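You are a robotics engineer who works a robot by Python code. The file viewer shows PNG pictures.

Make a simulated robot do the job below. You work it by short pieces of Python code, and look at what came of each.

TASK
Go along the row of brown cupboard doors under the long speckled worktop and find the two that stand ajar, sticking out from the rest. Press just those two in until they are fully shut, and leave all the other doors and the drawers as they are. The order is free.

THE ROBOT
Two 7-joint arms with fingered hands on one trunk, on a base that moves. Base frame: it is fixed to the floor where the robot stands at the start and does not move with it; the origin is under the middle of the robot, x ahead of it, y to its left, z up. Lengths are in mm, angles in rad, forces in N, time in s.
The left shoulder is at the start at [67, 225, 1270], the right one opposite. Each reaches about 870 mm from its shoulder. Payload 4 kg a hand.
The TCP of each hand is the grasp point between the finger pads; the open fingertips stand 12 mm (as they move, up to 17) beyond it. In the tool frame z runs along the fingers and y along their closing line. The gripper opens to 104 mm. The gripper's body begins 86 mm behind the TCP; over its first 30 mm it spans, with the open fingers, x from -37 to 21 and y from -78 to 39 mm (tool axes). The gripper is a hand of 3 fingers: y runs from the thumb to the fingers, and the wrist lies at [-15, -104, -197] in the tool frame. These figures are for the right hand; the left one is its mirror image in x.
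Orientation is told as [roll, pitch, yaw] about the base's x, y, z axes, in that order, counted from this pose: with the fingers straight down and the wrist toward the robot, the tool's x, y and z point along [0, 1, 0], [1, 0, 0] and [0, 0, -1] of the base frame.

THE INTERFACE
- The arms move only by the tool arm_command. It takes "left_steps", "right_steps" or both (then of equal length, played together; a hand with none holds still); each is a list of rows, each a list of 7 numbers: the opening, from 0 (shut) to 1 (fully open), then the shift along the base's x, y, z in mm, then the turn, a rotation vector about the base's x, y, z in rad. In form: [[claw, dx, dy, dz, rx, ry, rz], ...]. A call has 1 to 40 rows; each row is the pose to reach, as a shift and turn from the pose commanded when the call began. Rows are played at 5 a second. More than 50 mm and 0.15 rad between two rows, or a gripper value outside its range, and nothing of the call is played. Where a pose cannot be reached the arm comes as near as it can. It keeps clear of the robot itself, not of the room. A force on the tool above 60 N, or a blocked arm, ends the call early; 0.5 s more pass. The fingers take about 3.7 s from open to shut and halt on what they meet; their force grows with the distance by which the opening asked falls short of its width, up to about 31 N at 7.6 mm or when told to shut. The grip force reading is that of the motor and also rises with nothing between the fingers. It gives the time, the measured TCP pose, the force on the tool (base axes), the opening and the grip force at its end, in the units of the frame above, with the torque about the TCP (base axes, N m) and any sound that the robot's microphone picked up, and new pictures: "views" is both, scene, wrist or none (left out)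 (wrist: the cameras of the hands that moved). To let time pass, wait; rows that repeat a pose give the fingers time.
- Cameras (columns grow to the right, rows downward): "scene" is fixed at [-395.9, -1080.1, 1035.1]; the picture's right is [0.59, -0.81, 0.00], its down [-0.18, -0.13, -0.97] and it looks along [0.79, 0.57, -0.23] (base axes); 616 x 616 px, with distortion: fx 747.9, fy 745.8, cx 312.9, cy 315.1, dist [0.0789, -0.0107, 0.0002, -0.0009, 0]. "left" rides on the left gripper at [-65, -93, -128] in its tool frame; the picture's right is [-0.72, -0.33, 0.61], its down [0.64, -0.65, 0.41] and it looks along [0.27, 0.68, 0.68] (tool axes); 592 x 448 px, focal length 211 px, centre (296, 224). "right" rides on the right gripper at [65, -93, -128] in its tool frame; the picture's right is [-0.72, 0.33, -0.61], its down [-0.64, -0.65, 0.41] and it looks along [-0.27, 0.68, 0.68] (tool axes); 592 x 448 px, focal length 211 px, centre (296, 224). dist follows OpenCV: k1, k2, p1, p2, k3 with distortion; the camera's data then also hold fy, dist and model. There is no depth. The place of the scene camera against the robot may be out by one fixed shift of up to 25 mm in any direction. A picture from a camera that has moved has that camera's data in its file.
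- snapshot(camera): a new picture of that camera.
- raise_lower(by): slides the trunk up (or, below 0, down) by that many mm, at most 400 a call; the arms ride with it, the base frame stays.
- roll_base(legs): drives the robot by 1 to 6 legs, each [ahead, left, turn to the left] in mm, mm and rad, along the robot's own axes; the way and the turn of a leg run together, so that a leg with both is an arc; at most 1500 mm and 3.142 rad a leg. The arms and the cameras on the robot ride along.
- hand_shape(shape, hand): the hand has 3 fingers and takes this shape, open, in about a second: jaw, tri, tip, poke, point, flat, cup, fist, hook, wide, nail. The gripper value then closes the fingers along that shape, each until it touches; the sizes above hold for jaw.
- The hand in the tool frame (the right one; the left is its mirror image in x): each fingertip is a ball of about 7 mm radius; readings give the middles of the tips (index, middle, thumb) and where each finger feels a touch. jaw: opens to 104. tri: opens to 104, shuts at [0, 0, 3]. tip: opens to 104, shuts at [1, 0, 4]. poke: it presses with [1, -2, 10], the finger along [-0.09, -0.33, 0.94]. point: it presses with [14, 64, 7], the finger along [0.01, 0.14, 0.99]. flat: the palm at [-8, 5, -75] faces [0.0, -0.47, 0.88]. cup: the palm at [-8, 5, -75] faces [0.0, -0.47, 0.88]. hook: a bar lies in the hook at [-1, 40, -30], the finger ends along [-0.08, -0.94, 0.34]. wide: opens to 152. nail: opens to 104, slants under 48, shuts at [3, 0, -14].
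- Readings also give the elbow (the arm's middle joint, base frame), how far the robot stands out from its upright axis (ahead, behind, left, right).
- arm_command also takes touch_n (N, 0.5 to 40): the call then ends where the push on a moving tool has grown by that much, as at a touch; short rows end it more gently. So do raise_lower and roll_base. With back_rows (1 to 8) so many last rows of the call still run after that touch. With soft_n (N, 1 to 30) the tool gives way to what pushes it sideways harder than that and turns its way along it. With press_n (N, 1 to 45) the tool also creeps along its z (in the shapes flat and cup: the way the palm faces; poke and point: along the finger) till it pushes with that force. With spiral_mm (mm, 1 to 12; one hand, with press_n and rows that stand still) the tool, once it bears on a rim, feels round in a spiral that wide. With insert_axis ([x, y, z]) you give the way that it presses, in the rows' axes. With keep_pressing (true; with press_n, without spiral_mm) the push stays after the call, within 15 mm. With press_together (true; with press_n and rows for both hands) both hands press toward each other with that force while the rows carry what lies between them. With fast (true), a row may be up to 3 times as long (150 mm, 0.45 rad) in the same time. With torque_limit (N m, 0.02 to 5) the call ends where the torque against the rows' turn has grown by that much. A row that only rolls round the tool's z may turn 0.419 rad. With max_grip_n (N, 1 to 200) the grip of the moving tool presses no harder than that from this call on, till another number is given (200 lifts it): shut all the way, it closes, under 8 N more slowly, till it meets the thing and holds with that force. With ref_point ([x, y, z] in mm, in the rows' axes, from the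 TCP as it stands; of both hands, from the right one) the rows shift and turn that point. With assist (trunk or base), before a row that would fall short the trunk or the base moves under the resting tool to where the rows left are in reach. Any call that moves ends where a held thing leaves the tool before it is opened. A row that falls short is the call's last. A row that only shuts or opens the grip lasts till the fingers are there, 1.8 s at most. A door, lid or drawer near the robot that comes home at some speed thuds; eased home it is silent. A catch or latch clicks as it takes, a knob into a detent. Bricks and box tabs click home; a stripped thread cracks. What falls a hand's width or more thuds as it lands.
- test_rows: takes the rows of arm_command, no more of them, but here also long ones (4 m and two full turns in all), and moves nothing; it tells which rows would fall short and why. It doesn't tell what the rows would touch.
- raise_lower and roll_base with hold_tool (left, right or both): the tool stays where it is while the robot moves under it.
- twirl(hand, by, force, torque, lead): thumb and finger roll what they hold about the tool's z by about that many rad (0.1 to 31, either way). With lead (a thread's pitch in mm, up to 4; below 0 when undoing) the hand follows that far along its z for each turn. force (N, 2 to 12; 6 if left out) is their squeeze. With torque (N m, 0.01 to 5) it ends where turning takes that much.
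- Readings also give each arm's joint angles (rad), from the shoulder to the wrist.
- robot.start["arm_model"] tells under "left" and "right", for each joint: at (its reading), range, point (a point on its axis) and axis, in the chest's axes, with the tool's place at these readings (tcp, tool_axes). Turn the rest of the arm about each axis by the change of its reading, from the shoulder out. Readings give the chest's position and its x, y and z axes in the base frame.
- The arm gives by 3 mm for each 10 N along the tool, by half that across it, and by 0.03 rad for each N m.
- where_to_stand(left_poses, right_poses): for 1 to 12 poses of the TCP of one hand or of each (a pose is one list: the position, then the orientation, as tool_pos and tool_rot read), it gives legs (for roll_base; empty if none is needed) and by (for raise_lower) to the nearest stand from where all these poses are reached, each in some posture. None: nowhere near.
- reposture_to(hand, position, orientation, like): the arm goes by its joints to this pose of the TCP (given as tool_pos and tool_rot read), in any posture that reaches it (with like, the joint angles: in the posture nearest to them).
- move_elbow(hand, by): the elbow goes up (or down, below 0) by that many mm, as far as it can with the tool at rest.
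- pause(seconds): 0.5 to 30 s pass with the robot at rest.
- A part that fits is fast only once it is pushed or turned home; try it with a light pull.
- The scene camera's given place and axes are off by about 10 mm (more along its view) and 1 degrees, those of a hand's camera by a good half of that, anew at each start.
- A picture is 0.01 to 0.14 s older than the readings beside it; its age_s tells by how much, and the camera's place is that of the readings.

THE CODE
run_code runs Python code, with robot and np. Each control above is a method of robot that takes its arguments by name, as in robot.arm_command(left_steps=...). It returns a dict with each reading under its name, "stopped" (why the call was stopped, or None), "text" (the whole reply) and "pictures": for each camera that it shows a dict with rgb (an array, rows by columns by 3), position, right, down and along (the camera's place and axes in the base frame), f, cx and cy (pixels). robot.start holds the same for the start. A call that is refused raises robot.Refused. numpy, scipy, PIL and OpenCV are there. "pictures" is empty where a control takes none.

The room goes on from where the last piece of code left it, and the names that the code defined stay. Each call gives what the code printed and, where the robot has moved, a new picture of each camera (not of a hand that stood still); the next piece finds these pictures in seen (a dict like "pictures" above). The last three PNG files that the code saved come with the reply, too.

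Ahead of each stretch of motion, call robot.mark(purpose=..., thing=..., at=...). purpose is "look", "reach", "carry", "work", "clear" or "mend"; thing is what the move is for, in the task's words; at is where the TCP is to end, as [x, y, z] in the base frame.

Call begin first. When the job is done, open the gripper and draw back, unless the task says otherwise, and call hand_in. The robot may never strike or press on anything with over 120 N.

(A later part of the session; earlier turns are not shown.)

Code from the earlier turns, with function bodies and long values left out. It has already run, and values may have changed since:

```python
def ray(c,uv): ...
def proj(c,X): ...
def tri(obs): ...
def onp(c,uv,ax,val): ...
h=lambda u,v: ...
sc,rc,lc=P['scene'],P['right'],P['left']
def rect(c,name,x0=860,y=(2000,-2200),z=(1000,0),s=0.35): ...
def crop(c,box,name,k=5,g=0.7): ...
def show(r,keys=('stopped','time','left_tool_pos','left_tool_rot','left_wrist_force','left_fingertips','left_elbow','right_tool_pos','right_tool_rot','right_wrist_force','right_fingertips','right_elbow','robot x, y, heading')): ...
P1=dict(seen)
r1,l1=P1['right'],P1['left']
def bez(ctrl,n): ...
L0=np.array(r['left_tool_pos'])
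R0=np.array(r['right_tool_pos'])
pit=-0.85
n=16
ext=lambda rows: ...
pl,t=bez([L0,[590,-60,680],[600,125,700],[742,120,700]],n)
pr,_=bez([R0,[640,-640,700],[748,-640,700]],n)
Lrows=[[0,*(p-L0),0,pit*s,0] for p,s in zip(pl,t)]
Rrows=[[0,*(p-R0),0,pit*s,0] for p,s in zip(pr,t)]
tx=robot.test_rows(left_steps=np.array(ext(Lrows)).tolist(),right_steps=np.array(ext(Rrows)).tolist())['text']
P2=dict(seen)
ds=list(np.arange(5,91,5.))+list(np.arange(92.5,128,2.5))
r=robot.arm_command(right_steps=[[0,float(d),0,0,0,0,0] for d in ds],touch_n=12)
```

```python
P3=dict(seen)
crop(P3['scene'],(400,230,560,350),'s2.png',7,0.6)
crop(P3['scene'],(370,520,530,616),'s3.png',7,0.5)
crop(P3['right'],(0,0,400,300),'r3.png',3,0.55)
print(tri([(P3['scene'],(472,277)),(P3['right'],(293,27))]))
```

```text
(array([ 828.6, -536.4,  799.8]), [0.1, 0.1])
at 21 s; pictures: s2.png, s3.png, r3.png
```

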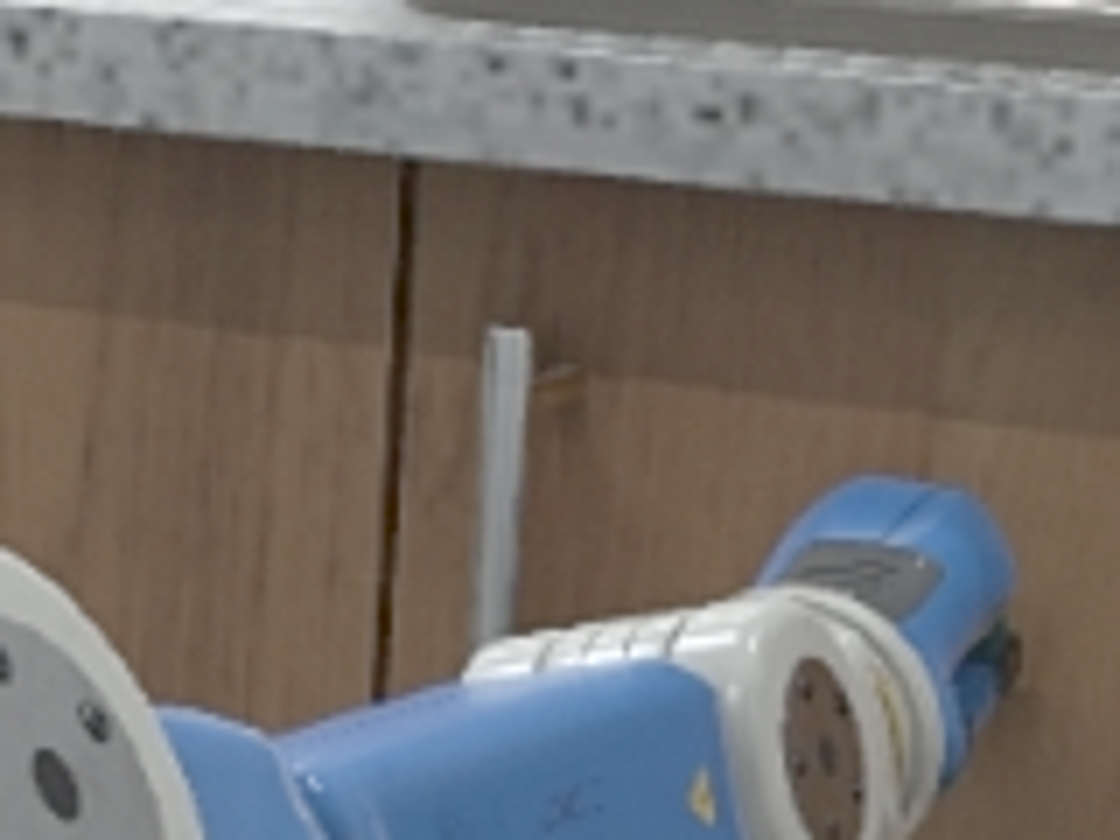

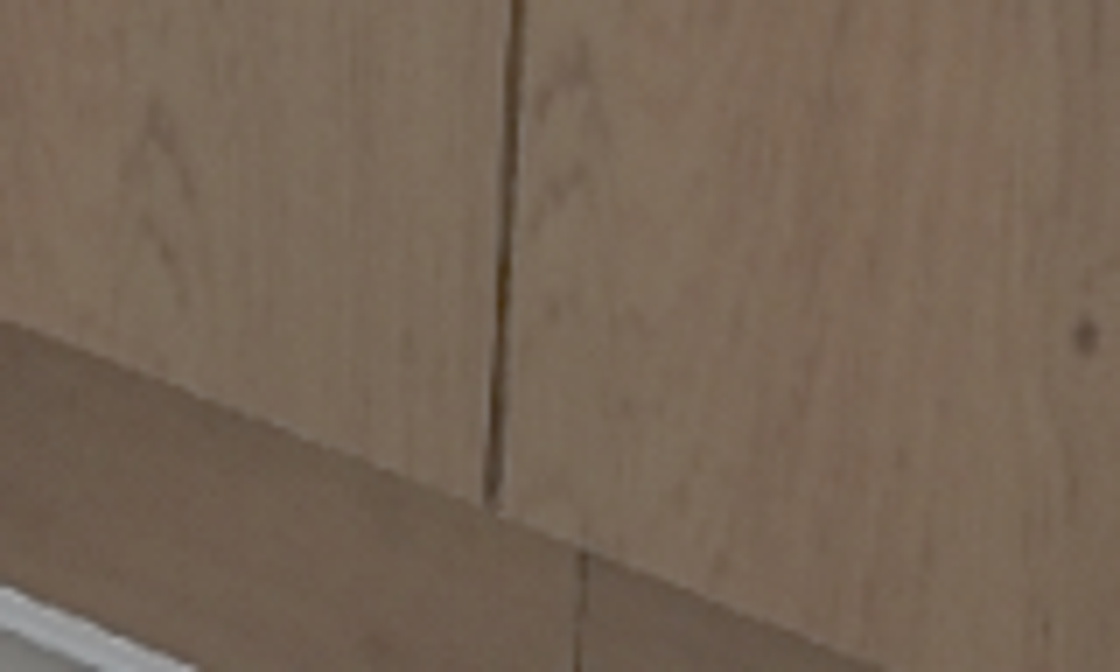

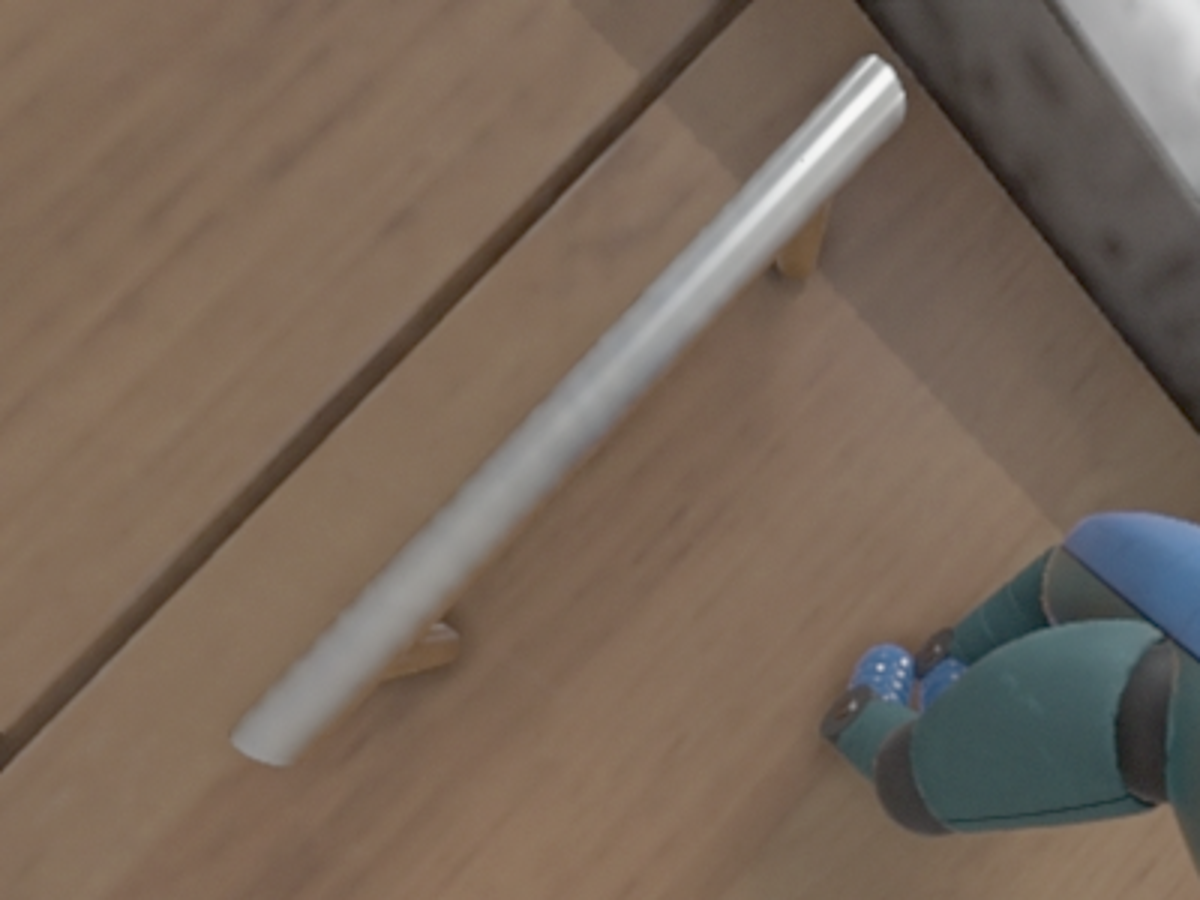

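```python
robot.mark(purpose='clear',thing='the right cupboard door, now shut',at=[688,-640,700])
back=[[0,-float(d),0,0,0,0,0] for d in (12,40,78,118,152,172,180)]
r=robot.arm_command(right_steps=back); print(r['stopped'],r['right_tool_pos'],[l for l in r['text'].split('\n') if 'heard' in l])
robot.mark(purpose='work',thing='the left cupboard door that stands ajar',at=[868,120,700])
ds=list(np.arange(5,106,5.))+list(np.arange(107.5,141,2.5))
r=robot.arm_command(left_steps=[[0,float(d),0,0,0,0,0] for d in ds],touch_n=12)
print(r['text'])
```

```text
None [688.4, -639.1, 700.1] []
time: 30.1
left_tool_pos: [863.0, 120.3, 701.0]
left_tool_rot: [0.007, -0.855, -0.014]
left_wrist_force: [-7.5, -1.1, -0.9]
left_wrist_torque: [-0.02, -0.21, -0.11]
left_finger_gap: 0.2
left_grasp_force: 0.2
left_shape: fist
left_fingertips: [[-6.3, -5.2, -56.8], [10.4, -7.2, -56.2], [-18.3, 16.7, -19.0]]
left_touch: [-, -, [-16.2, 23.7, -10.8]]
left_joint angles: [0.01, 0.532, -0.066, 1.546, -0.471, -0.045, 1.002]
left_elbow: [330.5, 133.6, 792.3]
right_tool_pos: [687.6, -640.8, 700.7]
right_tool_rot: [0.002, -0.847, 0.001]
right_wrist_force: [-0.2, 0.8, 0.6]
right_wrist_torque: [0.0, -0.03, -0.01]
right_finger_gap: 0.0
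right_grasp_force: 0.0
right_shape: fist
right_fingertips: [[6.3, -4.5, -58.9], [-10.3, -7.2, -58.2], [18.7, 17.7, -18.8]]
right_joint angles: [-0.511, 0.55, 0.07, 1.939, 0.262, 0.065, 0.293]
right_elbow: [156.8, -635.2, 823.5]
left joints allow a turn about the tool's z of: [5.061, -1.047]
trunk travel left (down, up): [-484.0, 456.0]
robot x, y, heading: [223.7, -247.3, -0.001]
stands out: [649.0, 342.0, 454.0, 464.0]
chest position: [223.4, -250.5, 1068.1]
chest axes: [[1.0, -0.0002, 0.0002], [0.0002, 1.0, 0.0001], [-0.0002, -0.0001, 1.0]]
heard: click
stopped in row 32 (left hand): the force on the tool changed by as much as was asked; the commanded pose now lies on the row's line, as far along as the tool got
at 30 s; pictures: scene, right, left
```

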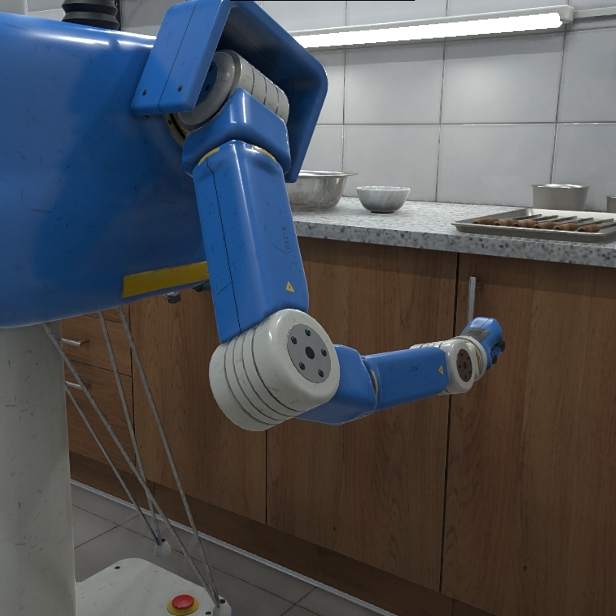

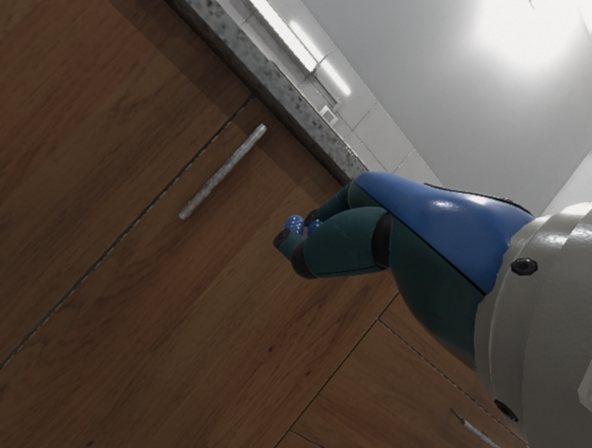

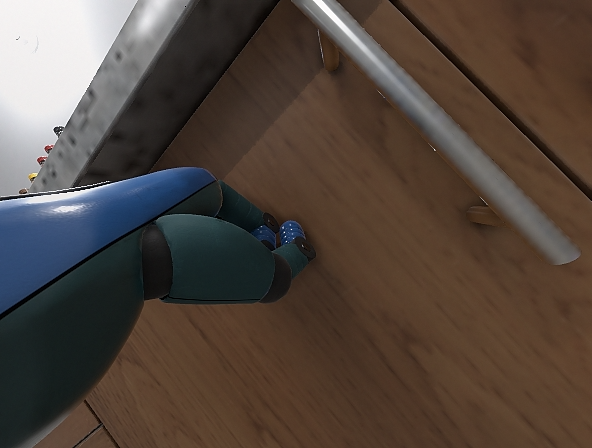

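```python
P4=dict(seen)
crop(P4['scene'],(180,460,350,580),'s4.png',7,0.5)
```

```text
at 30 s; pictures: s4.png
```

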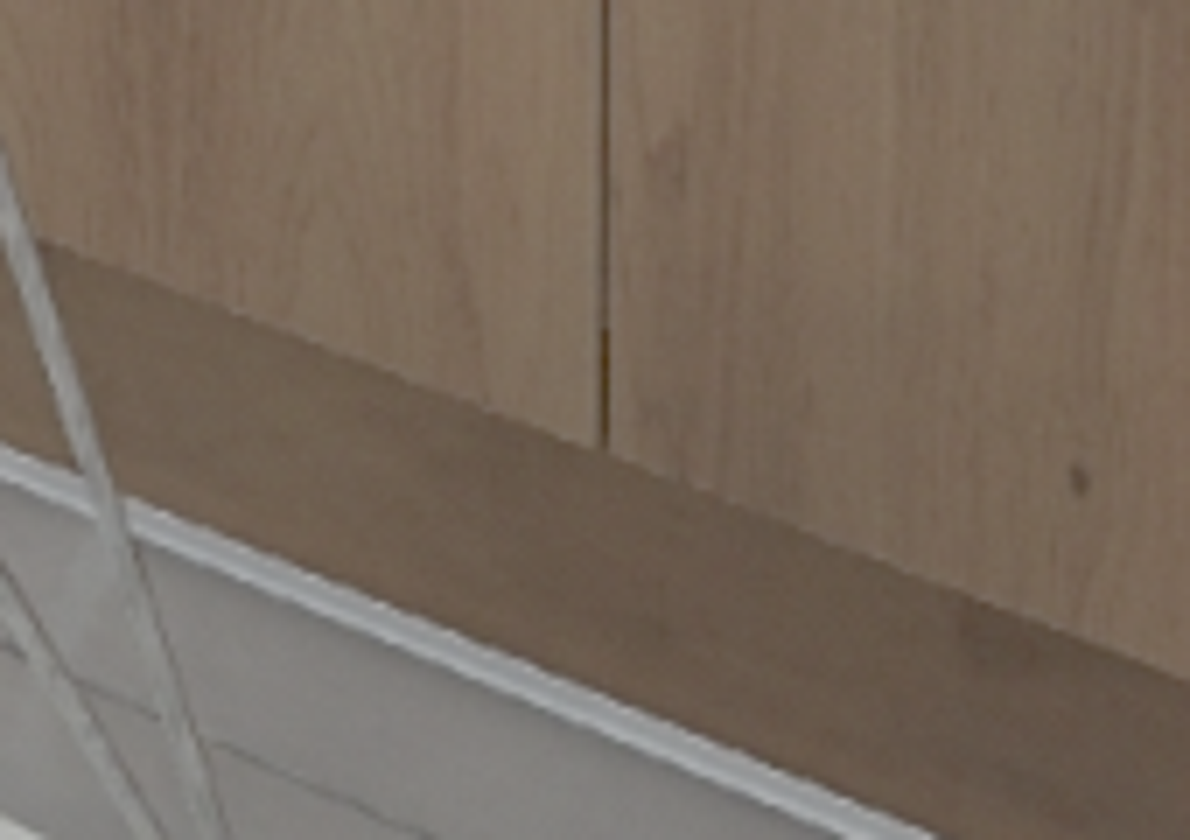

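```python
robot.mark(purpose='clear',thing='the left cupboard door, now shut',at=[683,120,701])
r=robot.arm_command(left_steps=back); print(r['stopped'],r['left_tool_pos'],[l for l in r['text'].split('\n') if 'heard' in l])
robot.hand_shape(shape='jaw',hand='left')
r=robot.hand_shape(shape='jaw',hand='right'); print(r['text'])
```

```text
None [686.1, 120.4, 701.2] []
time: 33.9
left_tool_pos: [686.2, 120.6, 701.0]
left_tool_rot: [0.005, -0.849, -0.008]
left_wrist_force: [0.4, -0.4, -0.1]
left_wrist_torque: [0.02, -0.01, -0.02]
left_finger_gap: 103.1
left_grasp_force: 0.0
left_shape: jaw
left_fingertips: [[-5.7, 56.1, 3.8], [10.7, 58.9, 3.3], [-0.4, -58.6, 2.2]]
left_joint angles: [-0.52, 0.466, 0.072, 1.983, -0.464, 0.038, 0.939]
left_elbow: [155.2, 112.2, 811.1]
right_tool_pos: [688.0, -640.8, 700.3]
right_tool_rot: [0.002, -0.847, 0.001]
right_wrist_force: [0.3, 0.6, -0.6]
right_wrist_torque: [0.0, 0.01, -0.01]
right_finger_gap: 94.6
right_grasp_force: 0.1
right_shape: jaw
right_fingertips: [[7.8, 55.1, 3.5], [-10.6, 54.0, 5.7], [2.0, -54.3, 2.8]]
right_joint angles: [-0.511, 0.55, 0.07, 1.939, 0.262, 0.065, 0.293]
right_elbow: [156.8, -635.2, 823.5]
trunk travel left (down, up): [-484.0, 456.0]
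robot x, y, heading: [223.7, -247.3, -0.001]
stands out: [514.0, 342.0, 438.0, 464.0]
chest position: [224.1, -250.5, 1068.1]
chest axes: [[1.0, -0.0001, -0.0005], [0.0001, 1.0, 0.0001], [0.0005, -0.0001, 1.0]]
at 34 s; pictures: scene, right, left
```

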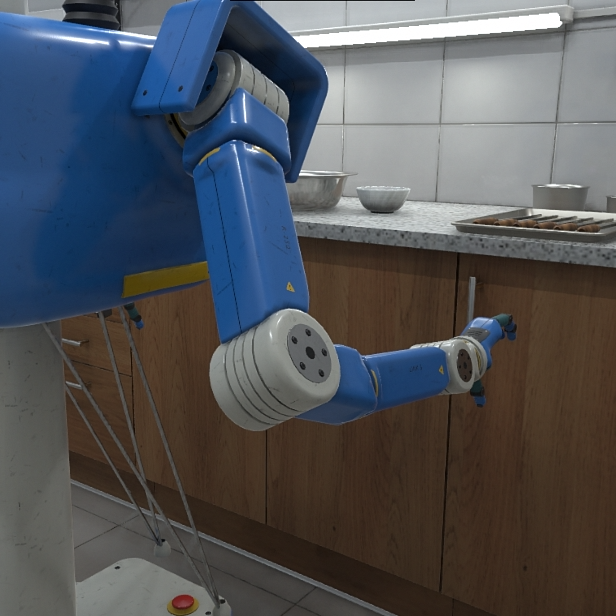

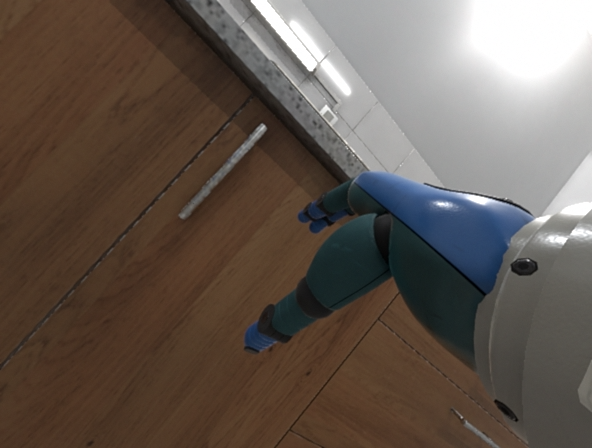

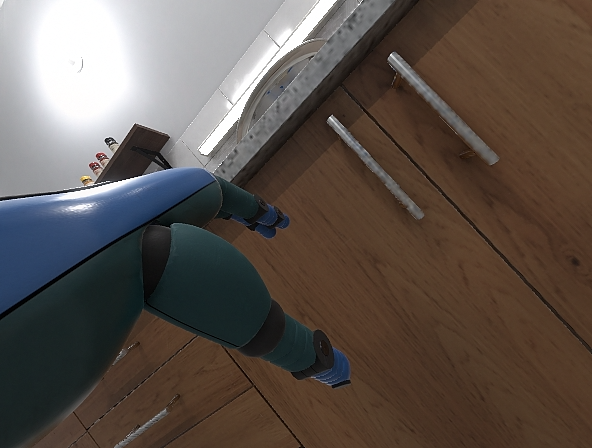

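Request:
hand_in()

```text
Handed in.
```

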